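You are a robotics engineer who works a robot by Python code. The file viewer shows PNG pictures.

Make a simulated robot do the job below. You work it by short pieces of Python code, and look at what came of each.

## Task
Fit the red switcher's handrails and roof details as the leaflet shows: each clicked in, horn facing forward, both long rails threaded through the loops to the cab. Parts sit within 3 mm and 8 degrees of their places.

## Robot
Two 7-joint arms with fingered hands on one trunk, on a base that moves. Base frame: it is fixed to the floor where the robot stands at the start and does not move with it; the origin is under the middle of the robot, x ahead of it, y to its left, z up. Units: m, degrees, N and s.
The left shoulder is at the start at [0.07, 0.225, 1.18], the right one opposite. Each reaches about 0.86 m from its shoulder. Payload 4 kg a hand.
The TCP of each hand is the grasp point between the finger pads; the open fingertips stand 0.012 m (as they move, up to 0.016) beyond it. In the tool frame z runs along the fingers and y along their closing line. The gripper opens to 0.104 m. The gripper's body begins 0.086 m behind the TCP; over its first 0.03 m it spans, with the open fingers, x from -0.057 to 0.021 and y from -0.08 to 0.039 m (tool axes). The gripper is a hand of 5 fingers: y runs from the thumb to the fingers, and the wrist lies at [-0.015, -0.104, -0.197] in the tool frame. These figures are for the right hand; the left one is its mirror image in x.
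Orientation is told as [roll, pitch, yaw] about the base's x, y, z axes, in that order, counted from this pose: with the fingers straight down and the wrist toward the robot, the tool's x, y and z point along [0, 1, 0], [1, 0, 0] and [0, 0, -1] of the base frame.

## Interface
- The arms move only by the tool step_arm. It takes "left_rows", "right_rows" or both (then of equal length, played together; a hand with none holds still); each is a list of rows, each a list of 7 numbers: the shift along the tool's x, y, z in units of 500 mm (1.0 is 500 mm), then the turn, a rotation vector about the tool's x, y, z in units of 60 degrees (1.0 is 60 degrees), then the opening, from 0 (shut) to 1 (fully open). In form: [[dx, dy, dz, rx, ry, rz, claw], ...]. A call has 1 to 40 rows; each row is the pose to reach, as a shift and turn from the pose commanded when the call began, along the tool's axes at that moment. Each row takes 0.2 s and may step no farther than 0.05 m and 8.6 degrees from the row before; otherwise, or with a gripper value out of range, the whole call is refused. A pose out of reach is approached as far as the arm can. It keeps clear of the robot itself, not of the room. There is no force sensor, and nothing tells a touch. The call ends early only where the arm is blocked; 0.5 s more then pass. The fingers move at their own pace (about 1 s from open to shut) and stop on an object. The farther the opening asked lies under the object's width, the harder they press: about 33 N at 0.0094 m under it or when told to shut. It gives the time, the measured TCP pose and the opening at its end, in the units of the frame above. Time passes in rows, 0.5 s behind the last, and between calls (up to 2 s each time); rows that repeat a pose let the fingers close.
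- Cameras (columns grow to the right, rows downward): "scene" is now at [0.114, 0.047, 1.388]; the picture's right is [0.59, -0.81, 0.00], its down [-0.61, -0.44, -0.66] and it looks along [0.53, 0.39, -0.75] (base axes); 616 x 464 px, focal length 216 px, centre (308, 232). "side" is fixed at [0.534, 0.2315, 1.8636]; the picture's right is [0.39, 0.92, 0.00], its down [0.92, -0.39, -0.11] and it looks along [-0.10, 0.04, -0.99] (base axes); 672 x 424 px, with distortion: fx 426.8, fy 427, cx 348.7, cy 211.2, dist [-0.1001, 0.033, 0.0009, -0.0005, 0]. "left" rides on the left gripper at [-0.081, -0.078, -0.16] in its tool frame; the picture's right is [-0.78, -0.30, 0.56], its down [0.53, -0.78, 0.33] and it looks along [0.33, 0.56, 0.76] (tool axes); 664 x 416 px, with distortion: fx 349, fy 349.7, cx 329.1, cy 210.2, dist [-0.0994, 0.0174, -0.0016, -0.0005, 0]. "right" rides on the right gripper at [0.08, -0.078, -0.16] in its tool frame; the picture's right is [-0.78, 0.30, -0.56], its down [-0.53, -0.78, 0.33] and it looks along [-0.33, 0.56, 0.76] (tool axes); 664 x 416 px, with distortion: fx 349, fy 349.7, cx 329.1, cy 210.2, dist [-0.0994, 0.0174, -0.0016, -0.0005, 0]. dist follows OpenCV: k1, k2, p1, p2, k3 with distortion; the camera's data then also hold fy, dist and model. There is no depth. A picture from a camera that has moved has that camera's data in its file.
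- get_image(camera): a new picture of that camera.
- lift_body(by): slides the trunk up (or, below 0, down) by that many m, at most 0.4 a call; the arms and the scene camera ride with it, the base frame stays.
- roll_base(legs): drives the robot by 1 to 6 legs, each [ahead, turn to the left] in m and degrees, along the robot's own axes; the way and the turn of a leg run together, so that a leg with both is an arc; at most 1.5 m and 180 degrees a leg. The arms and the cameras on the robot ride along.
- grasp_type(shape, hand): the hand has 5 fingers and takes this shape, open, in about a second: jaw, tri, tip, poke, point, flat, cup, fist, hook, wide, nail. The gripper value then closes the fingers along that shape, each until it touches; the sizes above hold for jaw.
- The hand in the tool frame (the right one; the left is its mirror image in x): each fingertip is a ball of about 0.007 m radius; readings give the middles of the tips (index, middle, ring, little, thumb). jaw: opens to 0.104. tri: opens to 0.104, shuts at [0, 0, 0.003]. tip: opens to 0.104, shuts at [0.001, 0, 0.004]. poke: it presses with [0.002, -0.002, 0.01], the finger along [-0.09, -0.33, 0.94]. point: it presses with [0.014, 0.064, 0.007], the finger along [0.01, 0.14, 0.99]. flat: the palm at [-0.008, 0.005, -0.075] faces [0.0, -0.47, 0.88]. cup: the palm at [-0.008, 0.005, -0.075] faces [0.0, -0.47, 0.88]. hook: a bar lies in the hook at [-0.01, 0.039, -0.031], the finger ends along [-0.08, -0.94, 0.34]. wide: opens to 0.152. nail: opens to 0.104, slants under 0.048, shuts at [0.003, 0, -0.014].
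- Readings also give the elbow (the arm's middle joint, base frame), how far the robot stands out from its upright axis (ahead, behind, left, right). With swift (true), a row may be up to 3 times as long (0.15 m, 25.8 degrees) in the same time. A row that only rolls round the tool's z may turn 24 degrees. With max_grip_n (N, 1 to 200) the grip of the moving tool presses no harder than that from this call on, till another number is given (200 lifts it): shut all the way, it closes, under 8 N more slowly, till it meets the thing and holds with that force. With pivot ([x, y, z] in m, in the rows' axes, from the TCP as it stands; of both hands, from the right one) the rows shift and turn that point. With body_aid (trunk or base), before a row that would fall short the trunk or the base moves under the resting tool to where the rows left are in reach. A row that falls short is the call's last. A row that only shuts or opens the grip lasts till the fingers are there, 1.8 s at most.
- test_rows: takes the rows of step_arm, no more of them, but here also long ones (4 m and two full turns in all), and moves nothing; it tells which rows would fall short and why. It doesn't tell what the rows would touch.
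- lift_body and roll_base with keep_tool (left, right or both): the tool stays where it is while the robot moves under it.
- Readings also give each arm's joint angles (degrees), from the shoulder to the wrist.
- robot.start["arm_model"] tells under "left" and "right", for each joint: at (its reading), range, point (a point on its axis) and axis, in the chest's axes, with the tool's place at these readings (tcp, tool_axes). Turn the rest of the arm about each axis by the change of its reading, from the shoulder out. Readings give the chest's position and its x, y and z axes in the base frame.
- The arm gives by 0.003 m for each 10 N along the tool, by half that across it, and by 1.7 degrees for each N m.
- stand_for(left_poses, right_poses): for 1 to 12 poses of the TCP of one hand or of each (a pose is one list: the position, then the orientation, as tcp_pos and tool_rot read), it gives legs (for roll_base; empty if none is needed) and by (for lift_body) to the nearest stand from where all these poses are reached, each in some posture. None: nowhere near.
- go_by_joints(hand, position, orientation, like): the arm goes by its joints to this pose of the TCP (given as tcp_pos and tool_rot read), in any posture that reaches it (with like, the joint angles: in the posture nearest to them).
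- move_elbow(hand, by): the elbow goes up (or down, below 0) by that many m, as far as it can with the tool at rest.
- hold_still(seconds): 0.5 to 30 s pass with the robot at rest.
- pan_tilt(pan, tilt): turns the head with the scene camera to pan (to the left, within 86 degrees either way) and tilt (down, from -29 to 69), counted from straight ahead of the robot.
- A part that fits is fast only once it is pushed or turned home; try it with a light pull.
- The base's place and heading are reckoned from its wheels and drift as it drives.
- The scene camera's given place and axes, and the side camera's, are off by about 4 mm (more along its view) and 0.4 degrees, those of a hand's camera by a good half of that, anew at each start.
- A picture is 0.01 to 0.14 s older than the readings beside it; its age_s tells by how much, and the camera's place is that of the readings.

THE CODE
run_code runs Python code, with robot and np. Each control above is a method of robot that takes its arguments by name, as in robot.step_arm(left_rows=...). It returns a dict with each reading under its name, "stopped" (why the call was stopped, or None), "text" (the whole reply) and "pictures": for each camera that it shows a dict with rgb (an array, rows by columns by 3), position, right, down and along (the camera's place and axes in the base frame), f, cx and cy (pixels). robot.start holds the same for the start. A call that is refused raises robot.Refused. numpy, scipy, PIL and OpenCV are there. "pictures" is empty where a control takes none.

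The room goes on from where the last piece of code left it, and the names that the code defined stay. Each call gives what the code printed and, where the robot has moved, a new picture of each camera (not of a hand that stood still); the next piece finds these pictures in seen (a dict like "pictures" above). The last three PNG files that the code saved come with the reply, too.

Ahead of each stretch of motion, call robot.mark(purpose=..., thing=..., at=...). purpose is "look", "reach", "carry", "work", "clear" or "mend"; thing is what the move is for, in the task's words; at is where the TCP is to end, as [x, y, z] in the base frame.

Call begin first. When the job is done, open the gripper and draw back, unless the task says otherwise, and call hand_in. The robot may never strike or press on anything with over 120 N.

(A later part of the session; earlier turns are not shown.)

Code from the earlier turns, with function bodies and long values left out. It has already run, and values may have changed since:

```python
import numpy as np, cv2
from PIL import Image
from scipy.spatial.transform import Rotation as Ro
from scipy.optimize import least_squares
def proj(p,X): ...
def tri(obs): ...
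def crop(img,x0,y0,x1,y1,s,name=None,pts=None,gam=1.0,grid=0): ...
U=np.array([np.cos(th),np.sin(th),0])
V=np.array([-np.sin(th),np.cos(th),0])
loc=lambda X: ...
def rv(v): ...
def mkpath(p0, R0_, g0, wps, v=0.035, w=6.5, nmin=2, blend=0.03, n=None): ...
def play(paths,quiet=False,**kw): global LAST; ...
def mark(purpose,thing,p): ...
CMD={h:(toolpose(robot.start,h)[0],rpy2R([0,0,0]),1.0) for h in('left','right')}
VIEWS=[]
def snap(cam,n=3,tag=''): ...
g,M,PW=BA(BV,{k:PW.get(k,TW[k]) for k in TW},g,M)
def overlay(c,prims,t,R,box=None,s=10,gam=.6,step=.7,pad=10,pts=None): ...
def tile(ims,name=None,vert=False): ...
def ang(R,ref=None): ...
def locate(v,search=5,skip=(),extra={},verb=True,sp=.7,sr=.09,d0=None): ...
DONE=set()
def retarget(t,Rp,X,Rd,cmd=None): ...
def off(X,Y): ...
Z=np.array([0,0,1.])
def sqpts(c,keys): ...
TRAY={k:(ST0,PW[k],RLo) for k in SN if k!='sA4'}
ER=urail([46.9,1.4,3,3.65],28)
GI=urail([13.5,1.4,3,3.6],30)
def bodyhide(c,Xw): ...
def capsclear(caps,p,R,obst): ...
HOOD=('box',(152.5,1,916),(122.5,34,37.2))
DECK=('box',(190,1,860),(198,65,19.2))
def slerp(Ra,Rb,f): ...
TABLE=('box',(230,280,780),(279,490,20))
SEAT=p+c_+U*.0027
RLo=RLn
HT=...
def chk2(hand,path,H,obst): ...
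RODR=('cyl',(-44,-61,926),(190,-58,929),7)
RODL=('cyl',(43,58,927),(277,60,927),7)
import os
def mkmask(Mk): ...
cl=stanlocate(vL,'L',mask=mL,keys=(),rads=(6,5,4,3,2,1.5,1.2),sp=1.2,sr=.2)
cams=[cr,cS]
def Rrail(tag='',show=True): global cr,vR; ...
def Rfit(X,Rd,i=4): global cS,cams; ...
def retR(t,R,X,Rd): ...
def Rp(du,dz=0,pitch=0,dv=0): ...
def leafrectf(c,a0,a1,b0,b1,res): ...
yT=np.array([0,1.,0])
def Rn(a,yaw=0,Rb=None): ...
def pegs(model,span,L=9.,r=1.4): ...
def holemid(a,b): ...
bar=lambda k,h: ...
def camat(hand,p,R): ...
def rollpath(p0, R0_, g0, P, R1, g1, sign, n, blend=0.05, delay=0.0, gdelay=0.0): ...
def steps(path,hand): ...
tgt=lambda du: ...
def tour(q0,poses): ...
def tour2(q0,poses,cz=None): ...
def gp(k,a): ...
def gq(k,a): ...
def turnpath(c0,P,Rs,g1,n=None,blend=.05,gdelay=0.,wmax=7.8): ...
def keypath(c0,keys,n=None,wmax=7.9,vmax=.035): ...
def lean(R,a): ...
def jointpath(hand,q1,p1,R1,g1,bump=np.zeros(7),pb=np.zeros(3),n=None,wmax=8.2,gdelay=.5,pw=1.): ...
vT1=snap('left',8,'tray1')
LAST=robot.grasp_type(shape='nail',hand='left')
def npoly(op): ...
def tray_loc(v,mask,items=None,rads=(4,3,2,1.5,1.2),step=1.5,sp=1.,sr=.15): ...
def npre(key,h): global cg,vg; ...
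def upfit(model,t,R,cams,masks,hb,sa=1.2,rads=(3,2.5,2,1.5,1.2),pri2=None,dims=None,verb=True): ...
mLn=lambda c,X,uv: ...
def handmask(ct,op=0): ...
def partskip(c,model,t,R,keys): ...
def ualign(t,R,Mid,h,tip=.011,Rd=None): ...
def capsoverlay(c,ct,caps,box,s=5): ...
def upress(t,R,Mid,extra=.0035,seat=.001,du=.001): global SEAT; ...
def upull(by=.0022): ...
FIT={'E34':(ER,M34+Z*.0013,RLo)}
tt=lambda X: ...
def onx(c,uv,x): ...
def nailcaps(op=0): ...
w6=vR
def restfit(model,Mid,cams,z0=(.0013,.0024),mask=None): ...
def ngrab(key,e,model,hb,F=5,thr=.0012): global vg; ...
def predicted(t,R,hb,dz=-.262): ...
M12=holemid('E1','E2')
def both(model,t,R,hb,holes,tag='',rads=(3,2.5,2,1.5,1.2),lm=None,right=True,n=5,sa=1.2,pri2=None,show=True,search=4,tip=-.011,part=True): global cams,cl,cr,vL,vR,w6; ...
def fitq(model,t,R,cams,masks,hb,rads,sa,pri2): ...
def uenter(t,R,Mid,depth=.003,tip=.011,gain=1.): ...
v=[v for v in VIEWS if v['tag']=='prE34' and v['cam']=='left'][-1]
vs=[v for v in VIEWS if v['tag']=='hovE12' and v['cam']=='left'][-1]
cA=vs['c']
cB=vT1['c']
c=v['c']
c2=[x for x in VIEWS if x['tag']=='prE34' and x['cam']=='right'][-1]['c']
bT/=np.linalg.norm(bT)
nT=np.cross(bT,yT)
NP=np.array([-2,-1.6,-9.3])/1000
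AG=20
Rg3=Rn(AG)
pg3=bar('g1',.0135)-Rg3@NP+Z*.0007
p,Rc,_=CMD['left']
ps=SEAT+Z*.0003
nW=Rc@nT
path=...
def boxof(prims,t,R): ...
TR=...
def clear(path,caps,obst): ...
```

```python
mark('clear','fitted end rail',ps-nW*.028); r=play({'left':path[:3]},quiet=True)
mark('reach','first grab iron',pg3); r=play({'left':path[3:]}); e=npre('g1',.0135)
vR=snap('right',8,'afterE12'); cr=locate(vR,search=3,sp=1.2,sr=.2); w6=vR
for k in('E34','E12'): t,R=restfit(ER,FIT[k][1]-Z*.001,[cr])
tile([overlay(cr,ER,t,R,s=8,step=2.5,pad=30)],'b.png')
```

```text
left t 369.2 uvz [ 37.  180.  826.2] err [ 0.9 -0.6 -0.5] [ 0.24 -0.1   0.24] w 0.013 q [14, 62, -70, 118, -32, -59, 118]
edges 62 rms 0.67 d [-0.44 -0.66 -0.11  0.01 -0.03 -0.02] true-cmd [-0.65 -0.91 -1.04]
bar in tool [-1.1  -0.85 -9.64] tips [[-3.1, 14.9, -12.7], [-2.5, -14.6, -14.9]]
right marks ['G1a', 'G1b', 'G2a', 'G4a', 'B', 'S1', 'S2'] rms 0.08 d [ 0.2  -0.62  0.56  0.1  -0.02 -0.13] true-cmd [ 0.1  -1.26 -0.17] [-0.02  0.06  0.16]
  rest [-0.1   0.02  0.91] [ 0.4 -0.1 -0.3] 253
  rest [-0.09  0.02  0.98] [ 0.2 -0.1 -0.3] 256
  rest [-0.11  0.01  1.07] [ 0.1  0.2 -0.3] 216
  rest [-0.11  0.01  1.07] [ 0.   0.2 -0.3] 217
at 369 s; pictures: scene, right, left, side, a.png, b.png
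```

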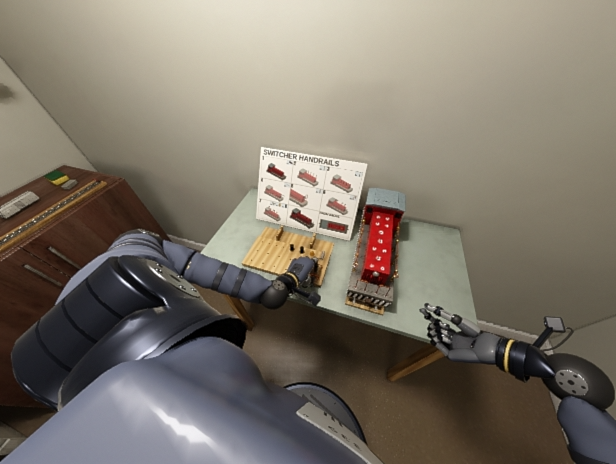

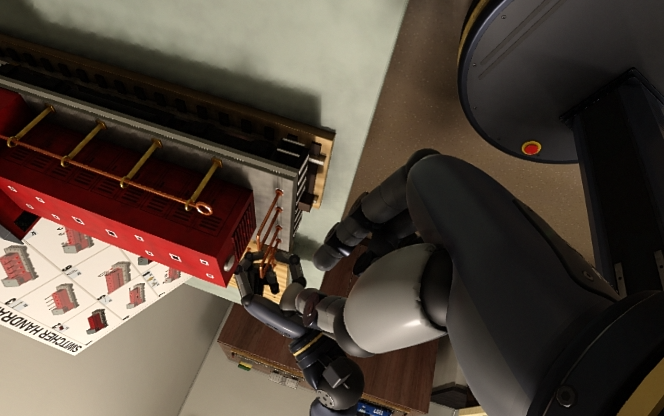

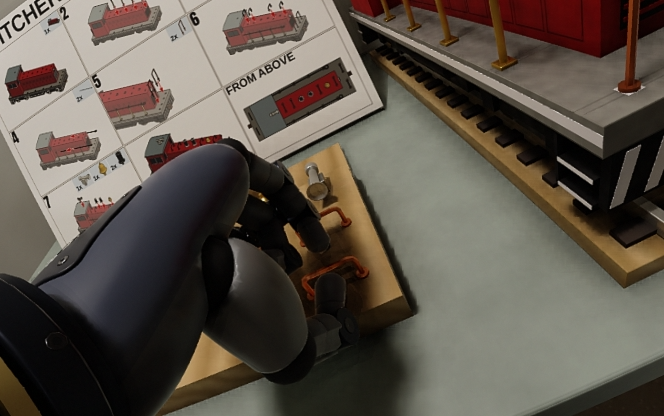

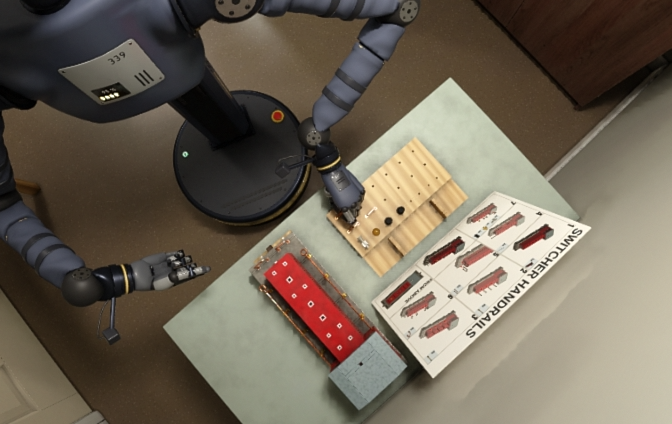

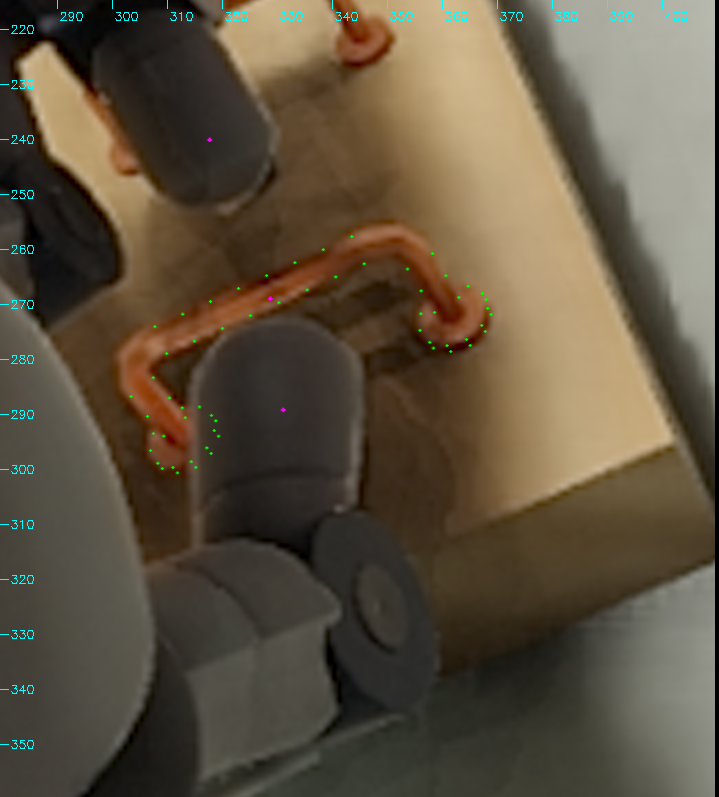

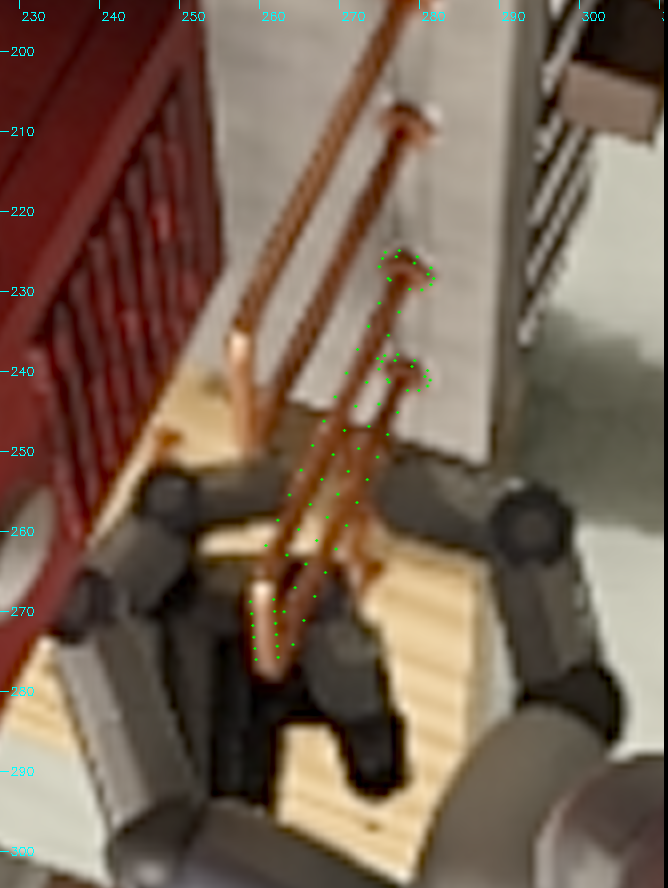

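```python
t,R=ngrab('g1',e,GI,.0135,thr=.0015)
GIP=pegs(GI,30,10.); MG1=holemid('G1a','G1b'); Xh=MG1+Z*.018; tg=retarget(t,R,Xh,RLo); p,Rc,_=CMD['left']
up=[(p+Z*z/1000,Rc,0.) for z in(1.5,4.5,10,19)]
path=up+mkpath(*up[-1],[(p+Z*.165-V*.02,Rc,0),(tg[0]+Z*.018+V*.04,tg[1],0),(tg[0]+Z*.014,tg[1],0),tg],v=.036,blend=[.07,.02,.012])[1:]
Pt=Rc.T@(t-p); Rrel=Rc.T@R; print([(loc(a+b@(Pt+Rrel@[0,0,-.011]))*1000).round().astype(int).tolist() for a,b,_ in path],steps(path,'left'),np.degrees(Ro.from_matrix(tg[1]@Rc.T).as_rotvec()))
chk2('left',path,nailcaps(0),[HOOD,DECK,TABLE,RODL,RODR])
```

```text
tips [[-3.6, 3.9, -14.4], [-2.8, -9.1, -14.5]]
edges 62 rms 0.66 d [ 0.09 -1.01 -0.45 -0.    0.03 -0.01] true-cmd [-0.06 -0.95 -0.43]
fit n [58] rms 0.72 moved [ 0.    0.01 -0.15  0.07 -2.67  1.02] sd [0.35 0.15 0.35 0.81 0.88 1.78] []
angles [-0.8 -2.5  0.5] bar in tool [-0.8 -2.2 -9.4] bar dir [ 0.969 -0.018 -0.247] lean 17.6
moved in the tray [ 0.01  0.01 -0.15]
[[32, 181, 811], [32, 181, 814], [32, 181, 820], [32, 181, 829], [32, 178, 852], [32, 174, 882], [32, 169, 914], [33, 158, 944], [34, 136, 967], [37, 105, 976], [40, 73, 977], [43, 41, 978], [43, 12, 975], [43, -1, 966], [43, -1, 960]] (np.float64(32.45557138576121), np.float64(0.713075182931144)) [-0.08407323  2.66844752 -0.54774395]
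left 15 q min [ 15.  34. -70. 119. -31. -93.  89.] max [ 40.  69. -62. 141.  -1. -59. 118.] end [ 39.  35. -67. 126.  -4. -92.  90.] elbow [0.25 0.4  1.06] lowest elbow 1.06
  min clear [ 28. 101.  30.  65.  72.]
   every row is in reach
at 371 s; pictures: scene, left, side, b.png
```

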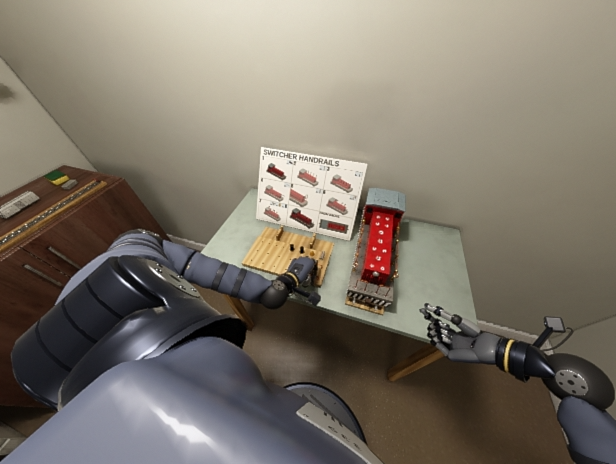

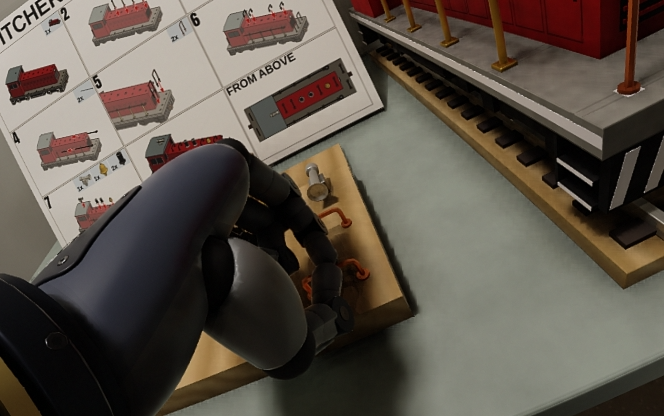

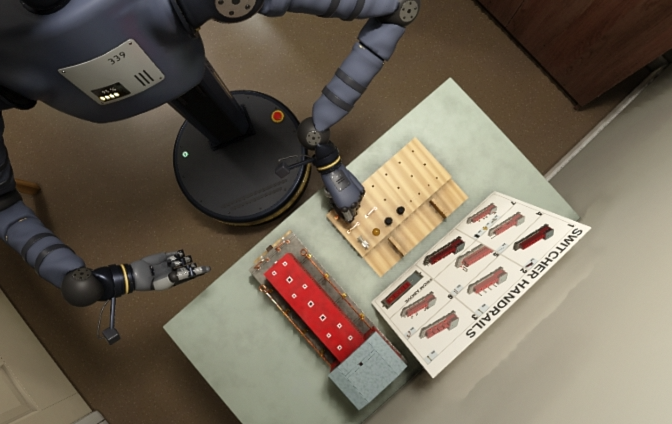

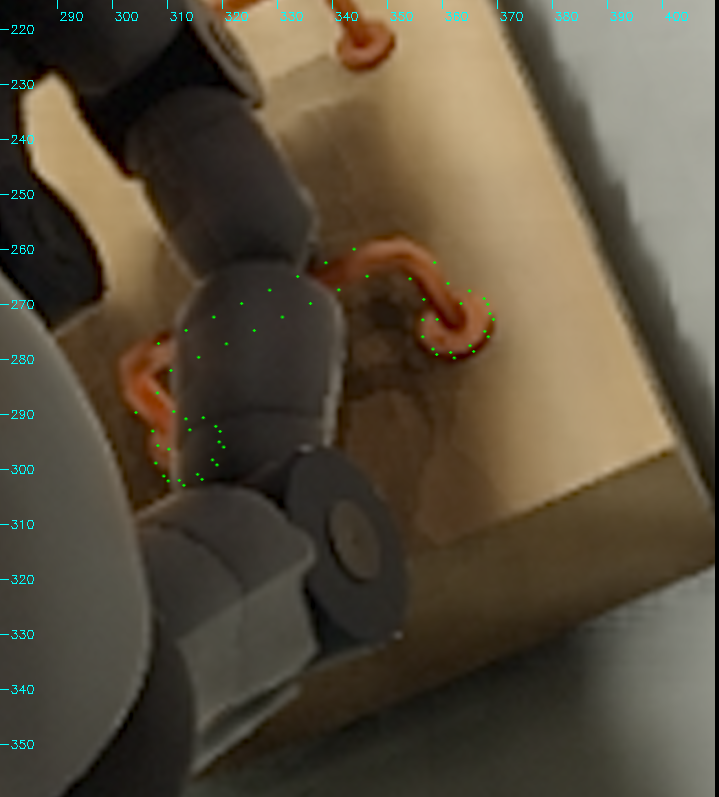

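```python
m_=cv2.fillPoly(np.zeros((416,664),np.uint8),[np.array([(0,270),(30,280),(150,170),(215,137),(245,137),(300,170),(322,205),(330,232),(338,252),(338,266),(344,275),(342,295),(350,301),(355,315),(354,331),(338,338),(318,348),(300,372),(280,381),(262,376),(203,337),(175,390),(158,416),(0,416)],np.int32)],1)
cv2.fillPoly(m_,[np.array([(296,274),(309,270),(309,301),(304,303),(300,290)],np.int32)],0); NM0=mkmask(m_>0)
mark('carry','first grab iron',tg[0]-Z*.017); r=play({'left':path})
t,R=both(GIP,Xh,RLo,.0135,('G1a','G1b'),'hovG1',rads=(4,3,2.5,2,1.5,1.2))
```

```text
left t 374.3 uvz [ 4.760e+01 -4.000e-01  9.769e+02] err [-0.9  1.3 -0. ] [-0.05 -0.16 -0.06] w 0.0 q [39, 35, -68, 126, -4, -91, 90]
  partial G1b 0.63 0.94 [0.13 0.1 ]
left marks ['G2b', 'G3b', 'G4a', 'G4b', 'S2', 'G1b'] rms 0.04 d [ 0.57 -0.29  0.09  0.01  0.05 -0.  ] true-cmd [-0.44 -0.3  -1.19] [-0.05 -0.1  -0.04]
  partial G1a 0.98 0.82 [ 0.07 -0.19]
  partial G1b 1.0 0.87 [-0.01  0.06]
right marks ['G1b', 'G3a', 'G3b', 'B', 'S1', 'S2', 'G1a'] rms 0.08 d [ 0.3  -0.67  0.64  0.04  0.05 -0.02] true-cmd [ 0.21 -1.24 -0.09] [-0.03  0.1   0.22]
fit n [80, 112] rms 0.97 moved [-0.03  0.    0.03  0.12  0.08 -0.18] sd [0.06 0.05 0.07 0.26 0.45 0.24] []
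angles [ 1.9 10.5 -3.9] bar in tool [-0.4 -0.6 -7.1] bar dir [ 0.965  0.056 -0.256] lean 28.0
  peg tip - G1a [-1.48  1.44  5.38]
  peg tip - G1b [-3.61  1.51  4.57]
at 374 s; pictures: scene, left, side, a.png
```

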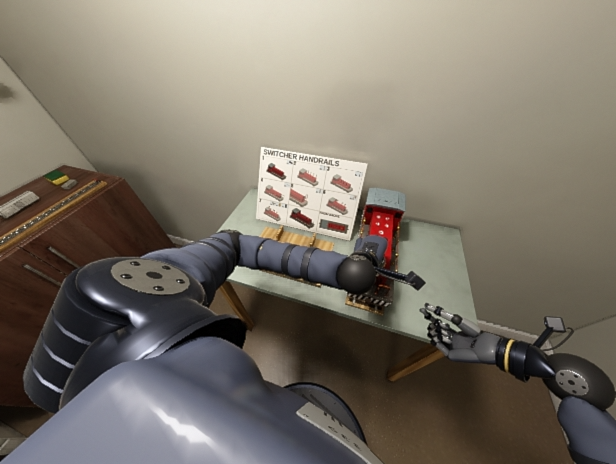

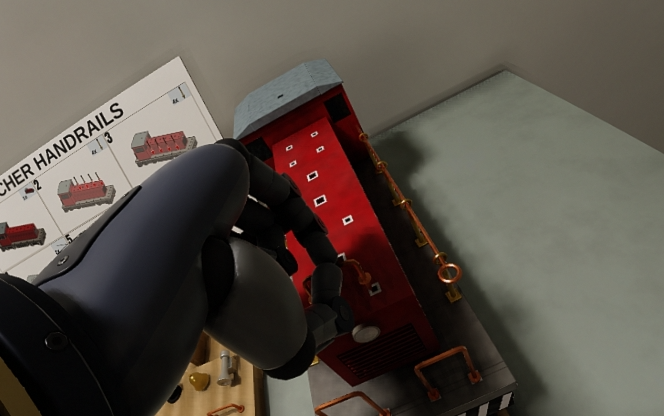

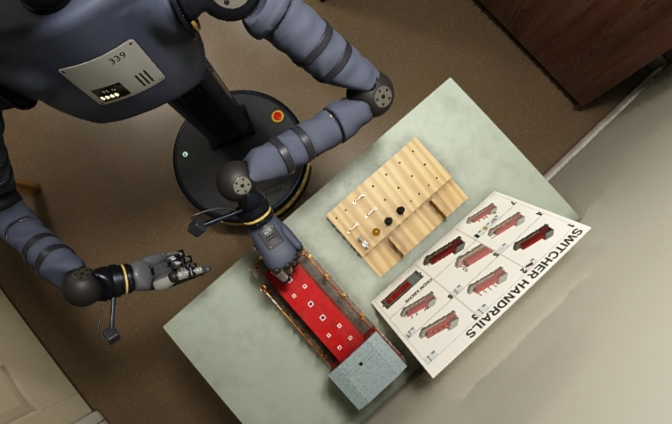

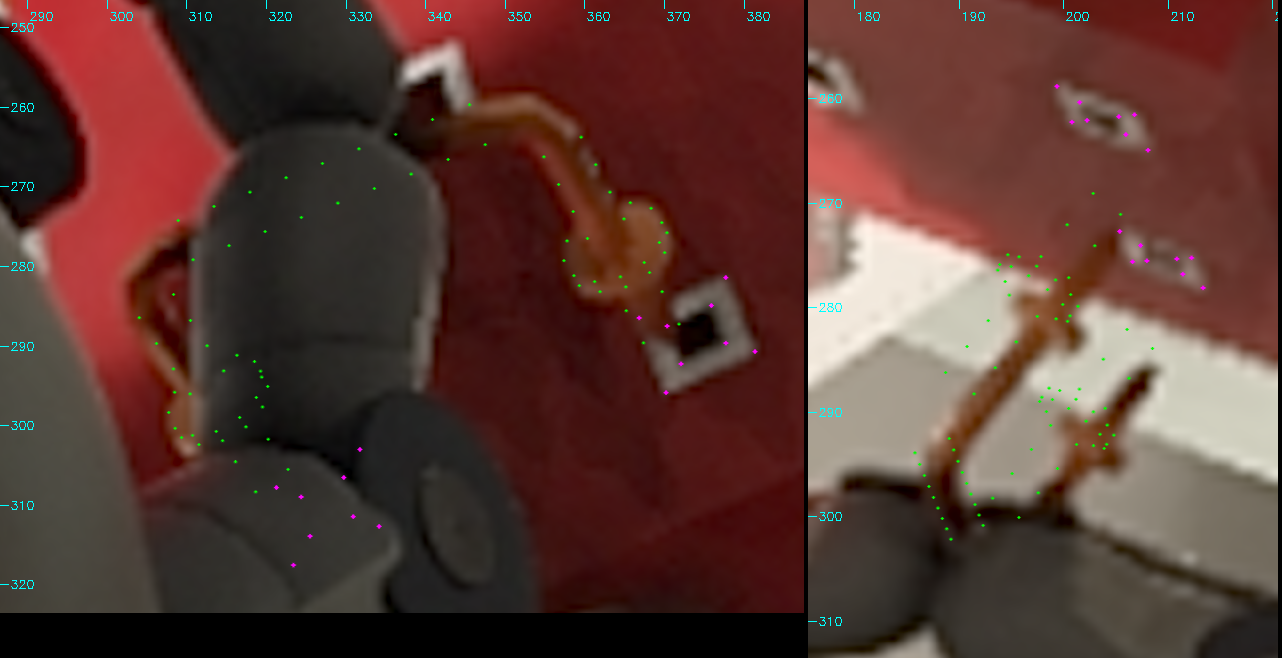

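```python
def multifit(model,hb,leans,masks,cams,R0_=None,sa=1.,dz=(0,),A=None,yaws=(0,)):
    ct=cams[0]; A=ct['tp']+ct['tR']@NP if A is None else A; out=[]
    for a in leans:
      for y in yaws:
        for z in dz:
            R=rv(y*Z)@(RLo if R0_ is None else R0_)@rv([0,a,0]); t=A+Z*z/1000-R@[0,0,hb]
            t,R=fitq(model,t,R,cams,masks,hb,(2.5,2,1.5,1.2),sa,None); out.append((FITQ,t,R))
    out.sort(key=lambda a:-a[0]); print([(round(q),ang(R,RLo).round().tolist()) for q,t,R in out[:6]]); return out[0][1:]
masks=[lambda c,X,uv:NM0(uv)|bodyhide(c,X),handmask(cl)]
t,R=multifit(GIP,.0135,(5,10,15,20),masks,cams,dz=(-1,1))
def report(model,t,R,hb,holes,tip=-.011):
    ct=cams[0]; Rt_=ct['tR'].T@R; print('angles',ang(R,RLo).round(1),'bar in tool',(ct['tR'].T@(t+R@[0,0,hb]-ct['tp'])*1000).round(1),'bar dir',Rt_[:,1].round(3),'lean %.1f'%np.degrees(np.arcsin(Rt_[1,2])))
    s=np.linalg.norm(PW[holes[0]]-PW[holes[1]])/2
    for k,sg in zip(holes,(1,-1)): print('  peg tip -',k,off(t+R@[0,sg*s,tip],PW[k]))
    ims=[]
    for c in cams:
        q=proj(c,[t+R@[0,a*.018,b] for a in(-1,1) for b in(min(hb,.02),tip-.004)]+[PW[k] for k in holes]); lo=q.min(0)-10; hi=q.max(0)+10; s=min(800/(hi[0]-lo[0]),650/(hi[1]-lo[1]),12)
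        ims.append(overlay(c,model,t,R,box=np.r_[lo,hi],s=s,step=1.8,pts=sqpts(c,holes)))
    tile(ims,'a.png')
report(GIP,t,R,.0135,('G1a','G1b')); print((np.array(LAST['left_fingertips'])[[0,4]]*1000).round(1).tolist())
```

```text
[(97, [-2.0, 12.0, -4.0]), (92, [-2.0, 10.0, -3.0]), (80, [-0.0, 16.0, -1.0]), (77, [2.0, 10.0, 1.0]), (77, [-1.0, 11.0, 2.0]), (76, [-1.0, 11.0, 2.0])]
angles [-1.5 12.5 -3.8] bar in tool [-2.  -2.5 -9.2] bar dir [ 0.979  0.029 -0.202] lean 30.0
  peg tip - G1a [-5.02 -1.    6.37]
  peg tip - G1b [-6.9  -0.94  7.36]
[[-4.2, 3.8, -13.3], [-2.8, -9.1, -14.5]]
at 374 s; pictures: a.png
```

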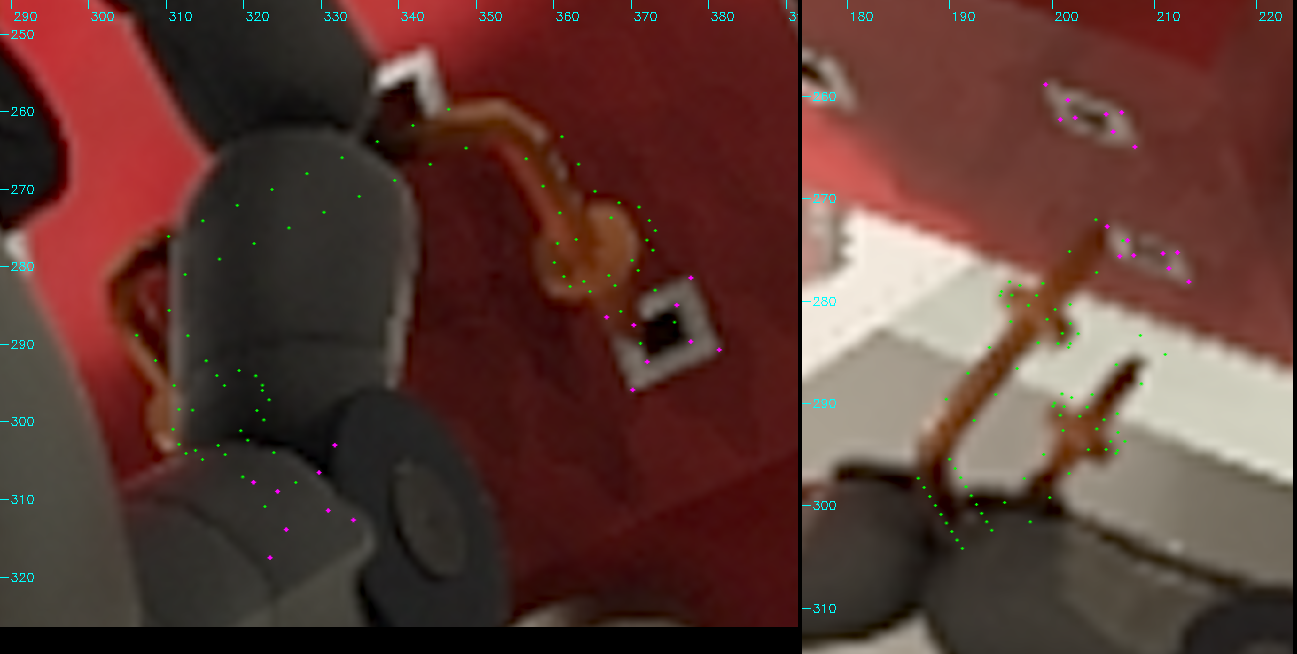

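```python
X,e_=tri([(cl,(364.2,277.5)),(cr,(198,281.3))]); print(off(X,PW['G1b']),e_)
def ptfit(obs,t,R):
    def f(x):
        tt=t+x[:3]/1000; RR=rv(x[3:])@R
        return np.concatenate([proj(c,tt+RR@np.array(P)/1000)[0]-np.array(q) for c,P,q in obs]+[x/[30,30,30,50,50,50]])
    s=least_squares(f,np.zeros(6)); print('resid',s.fun[:-6].round(1)); return t+s.x[:3]/1000,rv(s.x[3:])@R
obs=[(cl,(0,-15,-.5),(364.2,277.5)),(cr,(0,-15,-.5),(198,281.3)),(cr,(0,15,-.5),(203,292.7)),(cr,(0,-15,-10.5),(204.7,272.7)),(cr,(0,15,-10.5),(208,286)),(cl,(0,-14.1,12.6),(352.5,261.5)),(cl,(0,14.1,12.6),(305,283))]
t,R=ptfit(obs,Xh,RLo); report(GIP,t,R,.0135,('G1a','G1b'))
```

```text
[-3.77  0.52 17.42] [array([-0.07, -0.2 ]), array([ 0.14, -0.03])]
resid [-0.1 -0.4  0.1  0.5 -0.2  1.1  0.1 -0.7  0.9 -1.4  0.6  0.2 -0.9 -0.3]
angles [ 0.6  6.1 -2.8] bar in tool [ -1.7  -3.2 -10.8] bar dir [ 0.969  0.029 -0.245] lean 23.6
  peg tip - G1a [-3.66  0.48  7.71]
  peg tip - G1b [-5.13  0.51  7.46]
at 374 s; pictures: a.png
```

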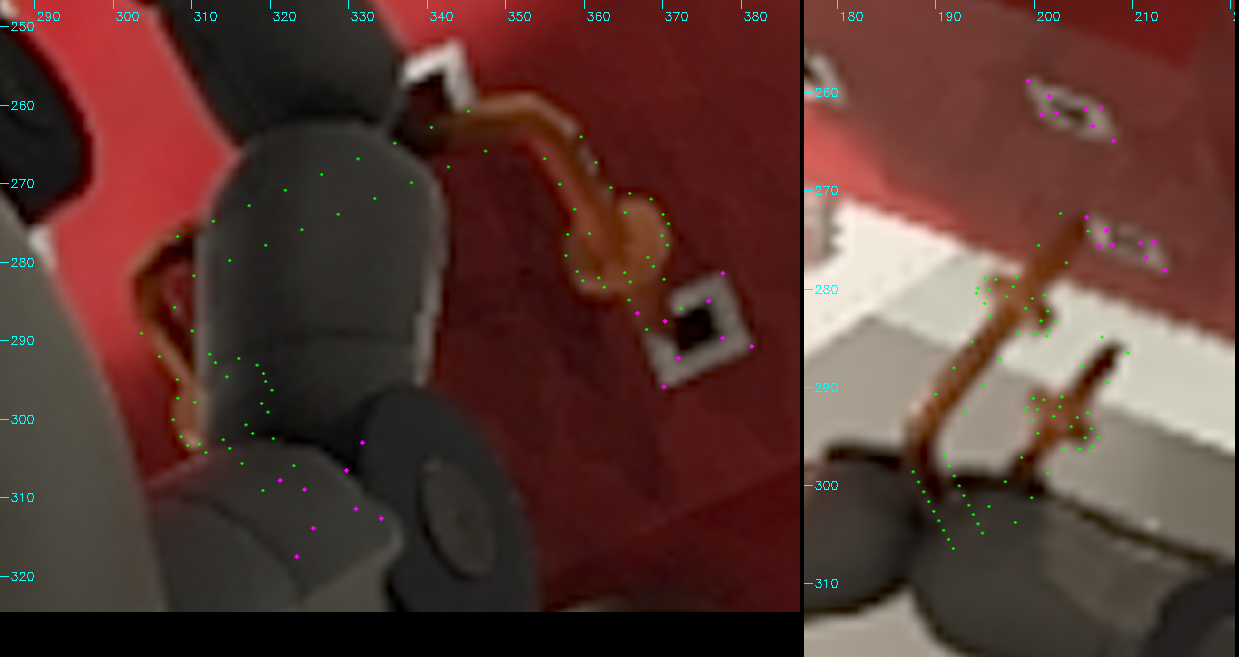

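```python
obs.append((cr,(0,-14.1,12.6),(188,295.3))); t,R=ptfit(obs,t,R)
t1,R1=upfit(GIP,t,R,cams,masks,.0135,rads=(1.5,1.3,1.1),sa=2.); print(FITQ); report(GIP,t1,R1,.0135,('G1a','G1b'))
```

```text
resid [-0.1 -0.6 -0.   0.4 -0.2  1.   0.2 -0.7  1.1 -1.4  0.4 -0.1 -0.9 -0.5
  0.9 -0.1]
fit n [78, 121] rms 0.71 moved [ 0.12  0.37 -0.59 -1.39  3.87 -1.31] sd [0.04 0.04 0.06 0.23 0.38 0.18] []
angles [ 0.6 11.1 -3.8] bar in tool [-1.1 -2.1 -9.7] bar dir [ 0.971  0.045 -0.235] lean 28.6
136.31906544827592
angles [ 0.6 11.1 -3.8] bar in tool [-1.1 -2.1 -9.7] bar dir [ 0.971  0.045 -0.235] lean 28.6
  peg tip - G1a [-4.02  0.83  7.12]
  peg tip - G1b [-6.05  0.88  7.02]
at 374 s; pictures: a.png
```

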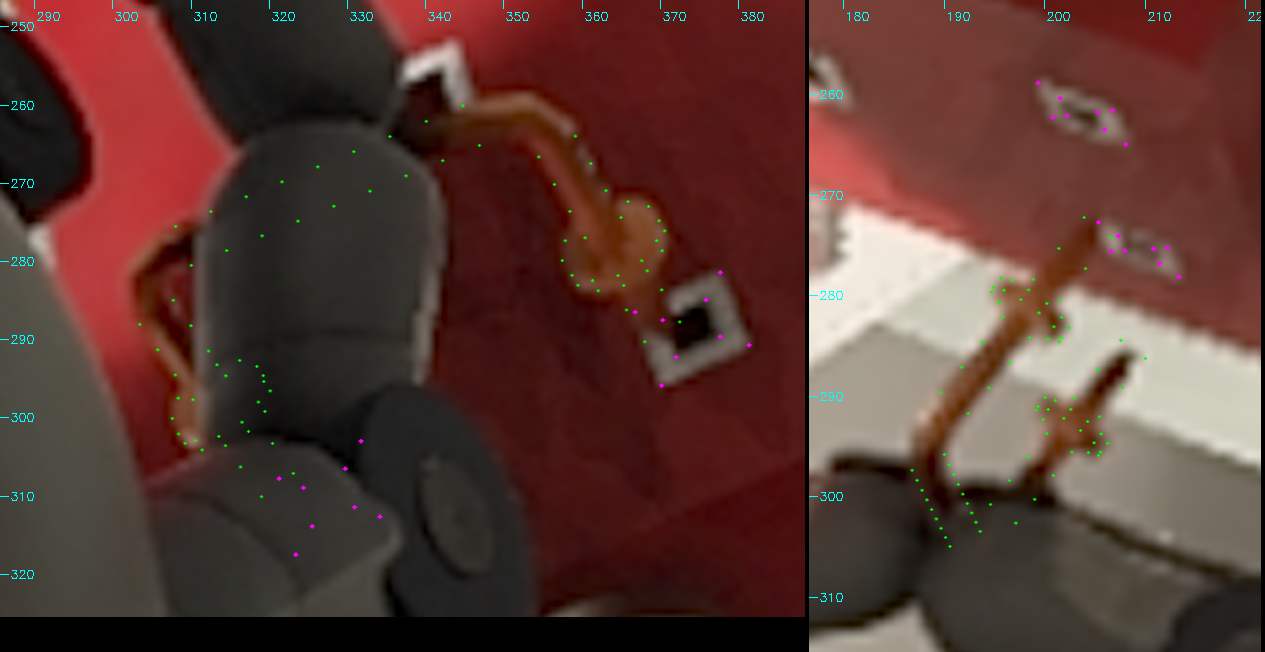

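```python
t,R=t1,R1
X=ualign(t,R,MG1,.003); t,R=both(GIP,X,RLo,.0135,('G1a','G1b'),'alG1',rads=(2,1.5,1.2),sa=2.); print(FITQ)
```

```text
partial G1b 0.94 0.95 [-0.05 -0.  ]
left marks ['G2b', 'G3a', 'G3b', 'G4a', 'S1', 'S2', 'G1b'] rms 0.05 d [-0.11 -0.79 -0.54 -0.03  0.04  0.08] true-cmd [ 0.14 -0.76 -0.41] [-0.31  0.19  0.08]
  partial G1a 1.0 0.87 [0.06 0.02]
  partial G1b 1.0 0.86 [0.01 0.14]
right marks ['G2a', 'B', 'S1', 'S2', 'G1a', 'G1b'] rms 0.05 d [ 0.31 -0.33  0.67  0.09 -0.07 -0.06] true-cmd [ 0.25 -1.16 -0.19] [-0.07  0.06  0.18]
fit n [76, 124] rms 0.76 moved [ 0.01 -0.04  0.05 -0.21 -0.33 -0.09] sd [0.05 0.05 0.06 0.23 0.35 0.19] []
angles [-0.3 -0.9  1.1] bar in tool [-0.8 -1.9 -9. ] bar dir [ 0.97   0.029 -0.243] lean 27.4
  peg tip - G1a [ 0.98 -0.35  3.3 ]
  peg tip - G1b [ 1.57 -0.34  3.44]
127.63325676378467
at 376 s; pictures: scene, left, side, a.png
```

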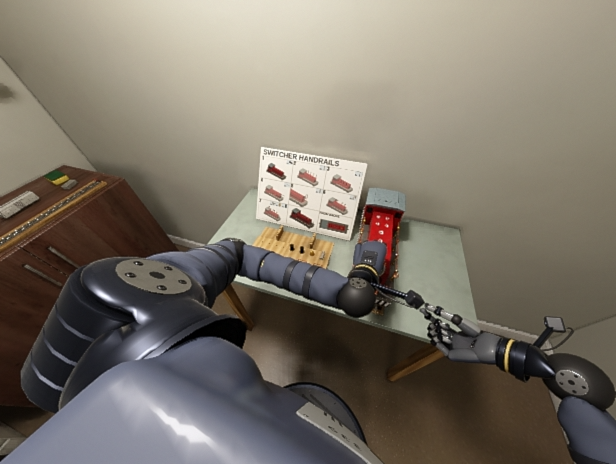

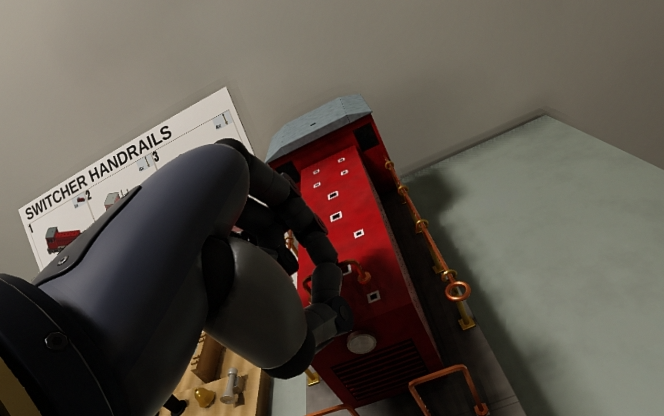

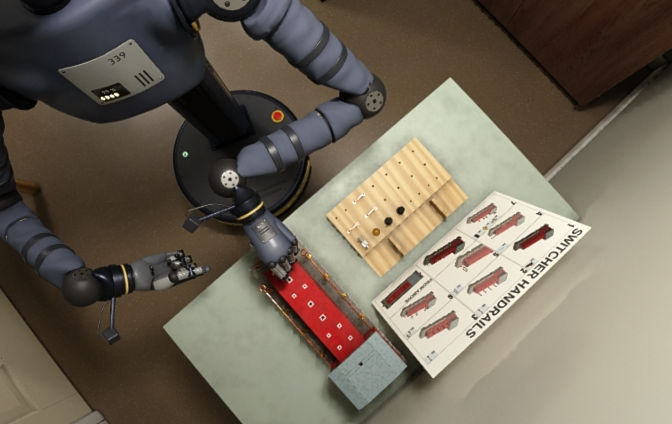

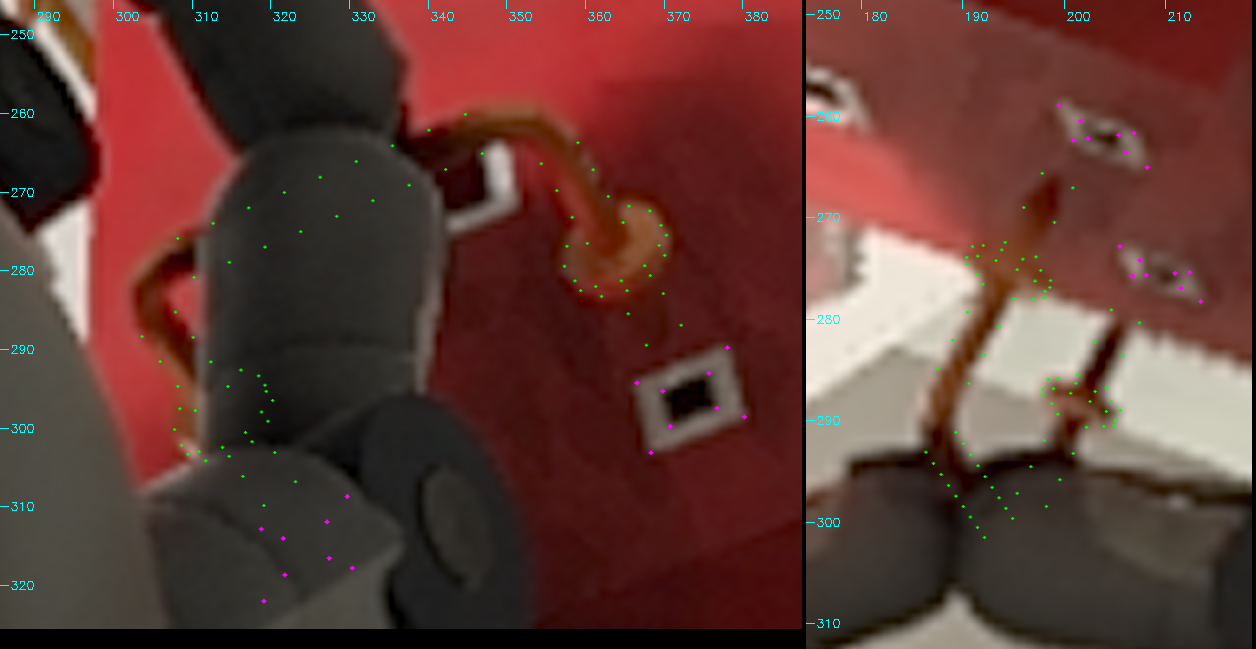

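```python
def ualign(t,R,Mid,h,tip=.011,Rd=None):
    Rd=RLo if Rd is None else Rd; X=Mid+Z*(tip+h); tg=retarget(t,R,X,Rd); dz=(CMD['left'][0]-tg[0])[2]
    path=mkpath(*CMD['left'],[(tg[0]+Z*max(0,min(dz*.5,.003)),tg[1],0.)],v=.007,w=4,nmin=1)+[tg]
    play({'left':path},quiet=True); return X
X=ualign(t,R,MG1,.0013); t,R=both(GIP,X,RLo,.0135,('G1a','G1b'),'alG1b',rads=(2,1.5,1.2),sa=2.); print(FITQ)
```

```text
partial G1b 0.73 0.93 [ 0.06 -0.04]
left marks ['G2b', 'G3b', 'G4a', 'G4b', 'S1', 'S2', 'G1b'] rms 0.03 d [-0.08 -0.52 -0.6   0.02  0.03  0.03] true-cmd [-0.01 -0.93 -0.41] [-0.2  -0.11  0.18]
  partial G1a 0.67 0.87 [-0.12 -0.06]
  partial G1b 0.65 0.89 [-0.02  0.15]
right marks ['G2b', 'G3a', 'B', 'S1', 'S2', 'G1a', 'G1b'] rms 0.06 d [ 0.09  0.1   0.54  0.06 -0.01 -0.06] true-cmd [ 0.24 -0.5  -0.18] [-0.06  0.08  0.13]
fit n [76, 132] rms 0.76 moved [-0.03  0.02 -0.    0.04  0.02  0.06] sd [0.05 0.05 0.06 0.22 0.34 0.18] []
angles [ 0.4 -0.9  0. ] bar in tool [-0.9 -2.  -9.2] bar dir [ 0.969  0.032 -0.246] lean 26.8
  peg tip - G1a [ 0.02 -0.1   1.53]
  peg tip - G1b [ 0.05 -0.1   1.34]
133.76676638478233
at 377 s; pictures: scene, side, a.png
```

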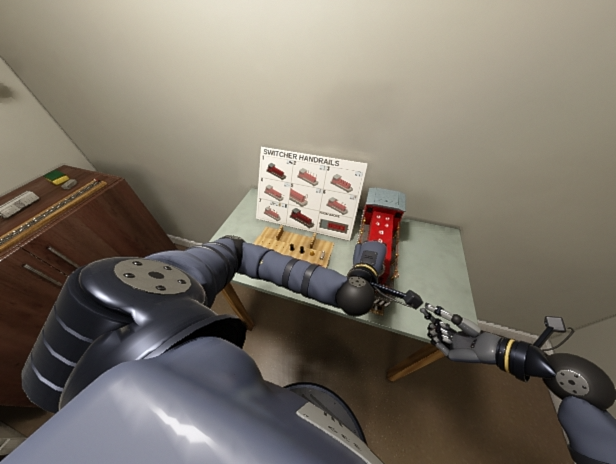

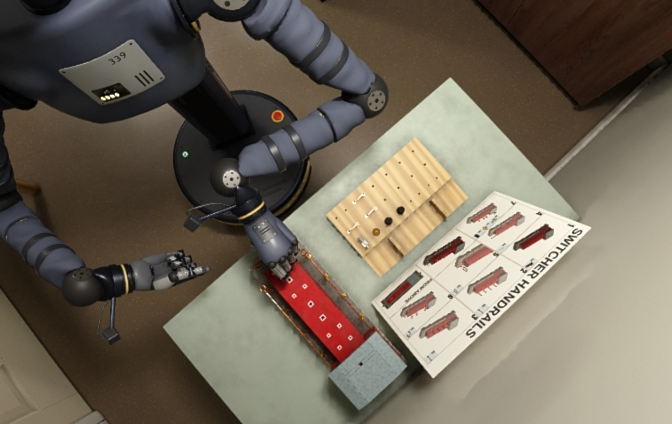

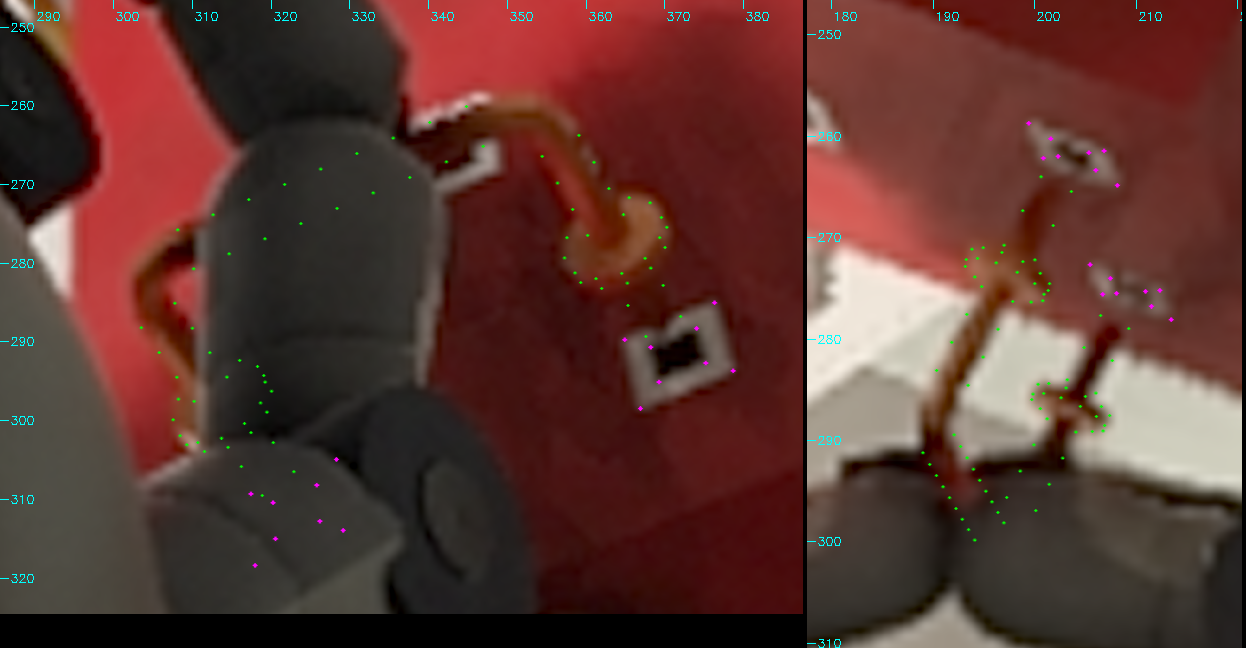

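```python
GIP=pegs(GI,30,8.)
X=uenter(t,R,MG1,depth=.003,tip=.009); t,R=both(GIP,X,RLo,.0135,('G1a','G1b'),'inG1',rads=(2,1.5,1.2),sa=2.,tip=-.009); print(FITQ)
```

```text
partial G1b 0.39 0.92 [0.01 0.22]
left marks ['G2b', 'G3b', 'G4a', 'G4b', 'S2', 'G1b'] rms 0.03 d [ 0.46  0.24  0.17 -0.03  0.06  0.02] true-cmd [-0.72 -0.66 -0.35] [-0.24 -0.04  0.2 ]
  partial G1a 0.31 0.97 [ 0.   -0.07]
  partial G1b 0.35 0.95 [0.21 0.19]
right marks ['G2a', 'G3b', 'B', 'S1', 'S2', 'G1a', 'G1b'] rms 0.06 d [ 0.22 -0.6   0.7   0.04 -0.04 -0.05] true-cmd [ 0.12 -1.32 -0.12] [-0.08  0.06  0.19]
fit n [79, 118] rms 0.80 moved [ 0.04 -0.03  0.02 -0.1   0.11  0.  ] sd [0.05 0.05 0.06 0.24 0.39 0.2 ] []
angles [ 0.3 -2.1  0.1] bar in tool [-0.9 -2.  -9.3] bar dir [ 0.969  0.031 -0.246] lean 25.5
  peg tip - G1a [-0.29  0.17 -2.76]
  peg tip - G1b [-0.24  0.17 -2.9 ]
124.91835926833718
at 378 s; pictures: scene, left, side, a.png
```

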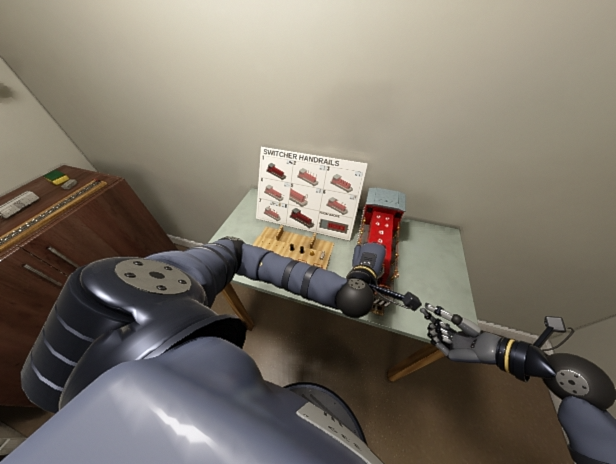

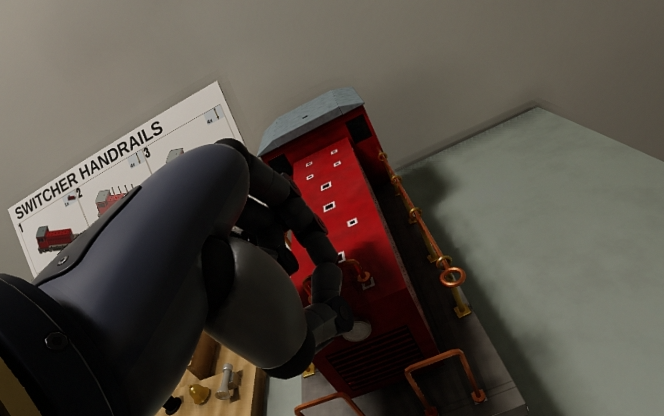

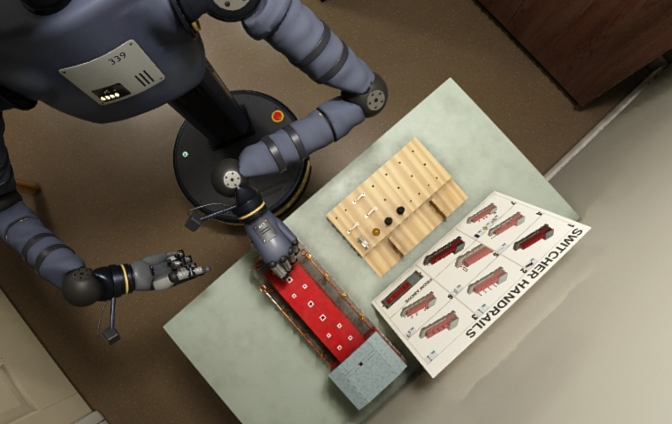

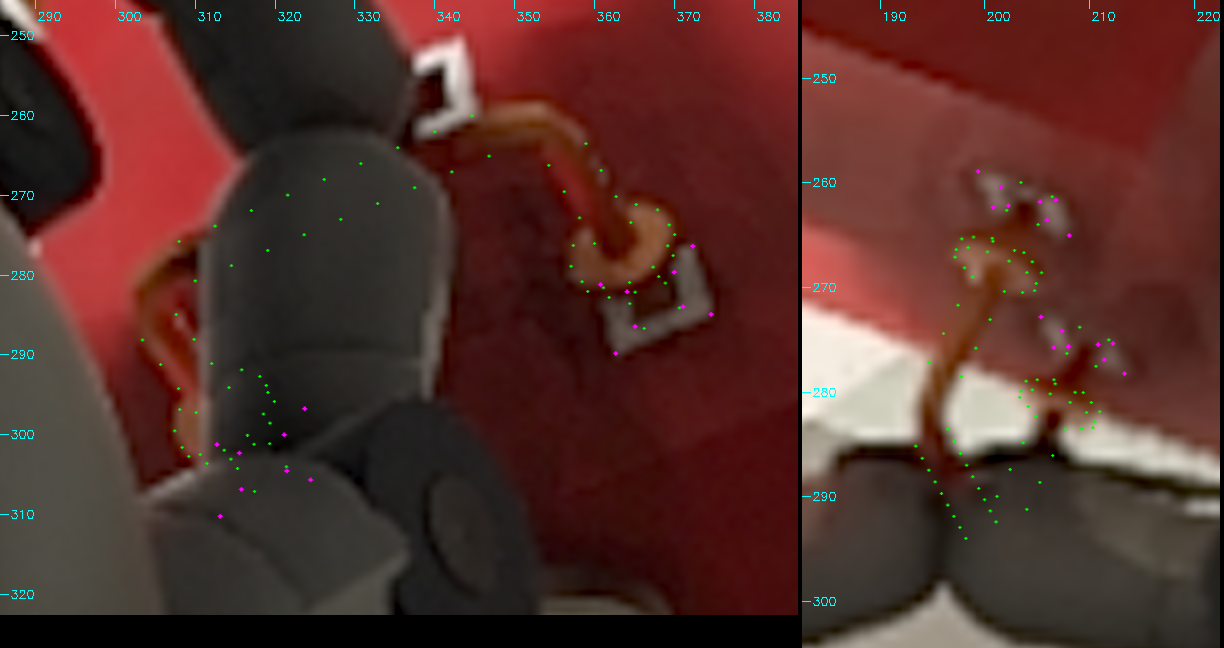

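```python
def upress(t,R,Mid,hb,extra=.0036,seat=.0012,du=.0006):
    global SEAT
    p,Rc,_=CMD['left']; dz=(Mid+Z*seat-t)[2]; e=(Mid-(t+R@[0,0,hb]))*[.8,.8,0]; SEAT=p+Z*dz+e
    rows=[(p+Z*dz*f+e*min(1,f*1.8),Rc,0.) for f in(.3,.7)]+[(SEAT-Z*extra*f+U*du*f,Rc,0.) for f in(0,.4,.8,1,1)]
    play({'left':rows},quiet=True)
def pressandpull(t,R,model,Mid,hb,holes,name,extra=.0036,by=.0016,tip=-.009,top=1.7,**k):
    mark('work',name+': press it home',CMD['left'][0]+Z*(Mid-t)[2])
    upress(t,R,Mid,hb,extra=extra)
    t,R=both(model,Mid+Z*.0012,RLo,hb,holes,'pr'+holes[0],sa=2.5,part=False,rads=(2,1.5,1.2),tip=tip,**k); print('PRESSED',off(t,Mid),round(FITQ),(np.array(LAST['left_fingertips'])[[0,4]]*1000).round(1).tolist())
    os.replace('a.png','b.png')
    if off(t,Mid)[2]<top:
        mark('work','light pull on the '+name,SEAT+Z*by); upull(by)
        t,R=both(model,Mid+Z*.0012,RLo,hb,holes,'pl'+holes[0],sa=2.5,part=False,rads=(2,1.5,1.2),tip=tip,**k); print('PULLED',off(t,Mid),round(FITQ),(np.array(LAST['left_fingertips'])[[0,4]]*1000).round(1).tolist())
    return t,R
t,R=pressandpull(t,R,GI,MG1,.0135,('G1a','G1b'),'first grab iron')
```

```text
left marks ['G2b', 'G3a', 'G3b', 'G4a', 'G4b', 'S1', 'S2'] rms 0.04 d [ 0.4  -1.86 -0.25 -0.04 -0.   -0.06] true-cmd [-0.82 -0.44  2.2 ] [-0.37 -0.29  0.24]
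right marks ['G2b', 'B', 'S1', 'S2'] rms 0.06 d [-0.48 -0.94 -0.06  0.05 -0.04 -0.06] true-cmd [-0.64 -0.39  0.15] [-0.09  0.03  0.11]
angles [ 0.4  0.8 -0.1] bar in tool [ -1.7  -1.3 -11. ] bar dir [ 0.968  0.037 -0.247] lean 28.7
  peg tip - G1a [-0.3  -0.03 -6.93]
  peg tip - G1b [-0.38 -0.03 -7.12]
PRESSED [-0.21 -0.08  1.97] 97 [[-4.7, 3.9, -13.7], [-3.3, -7.8, -15.8]]
at 380 s; pictures: scene, right, left, side, b.png
```

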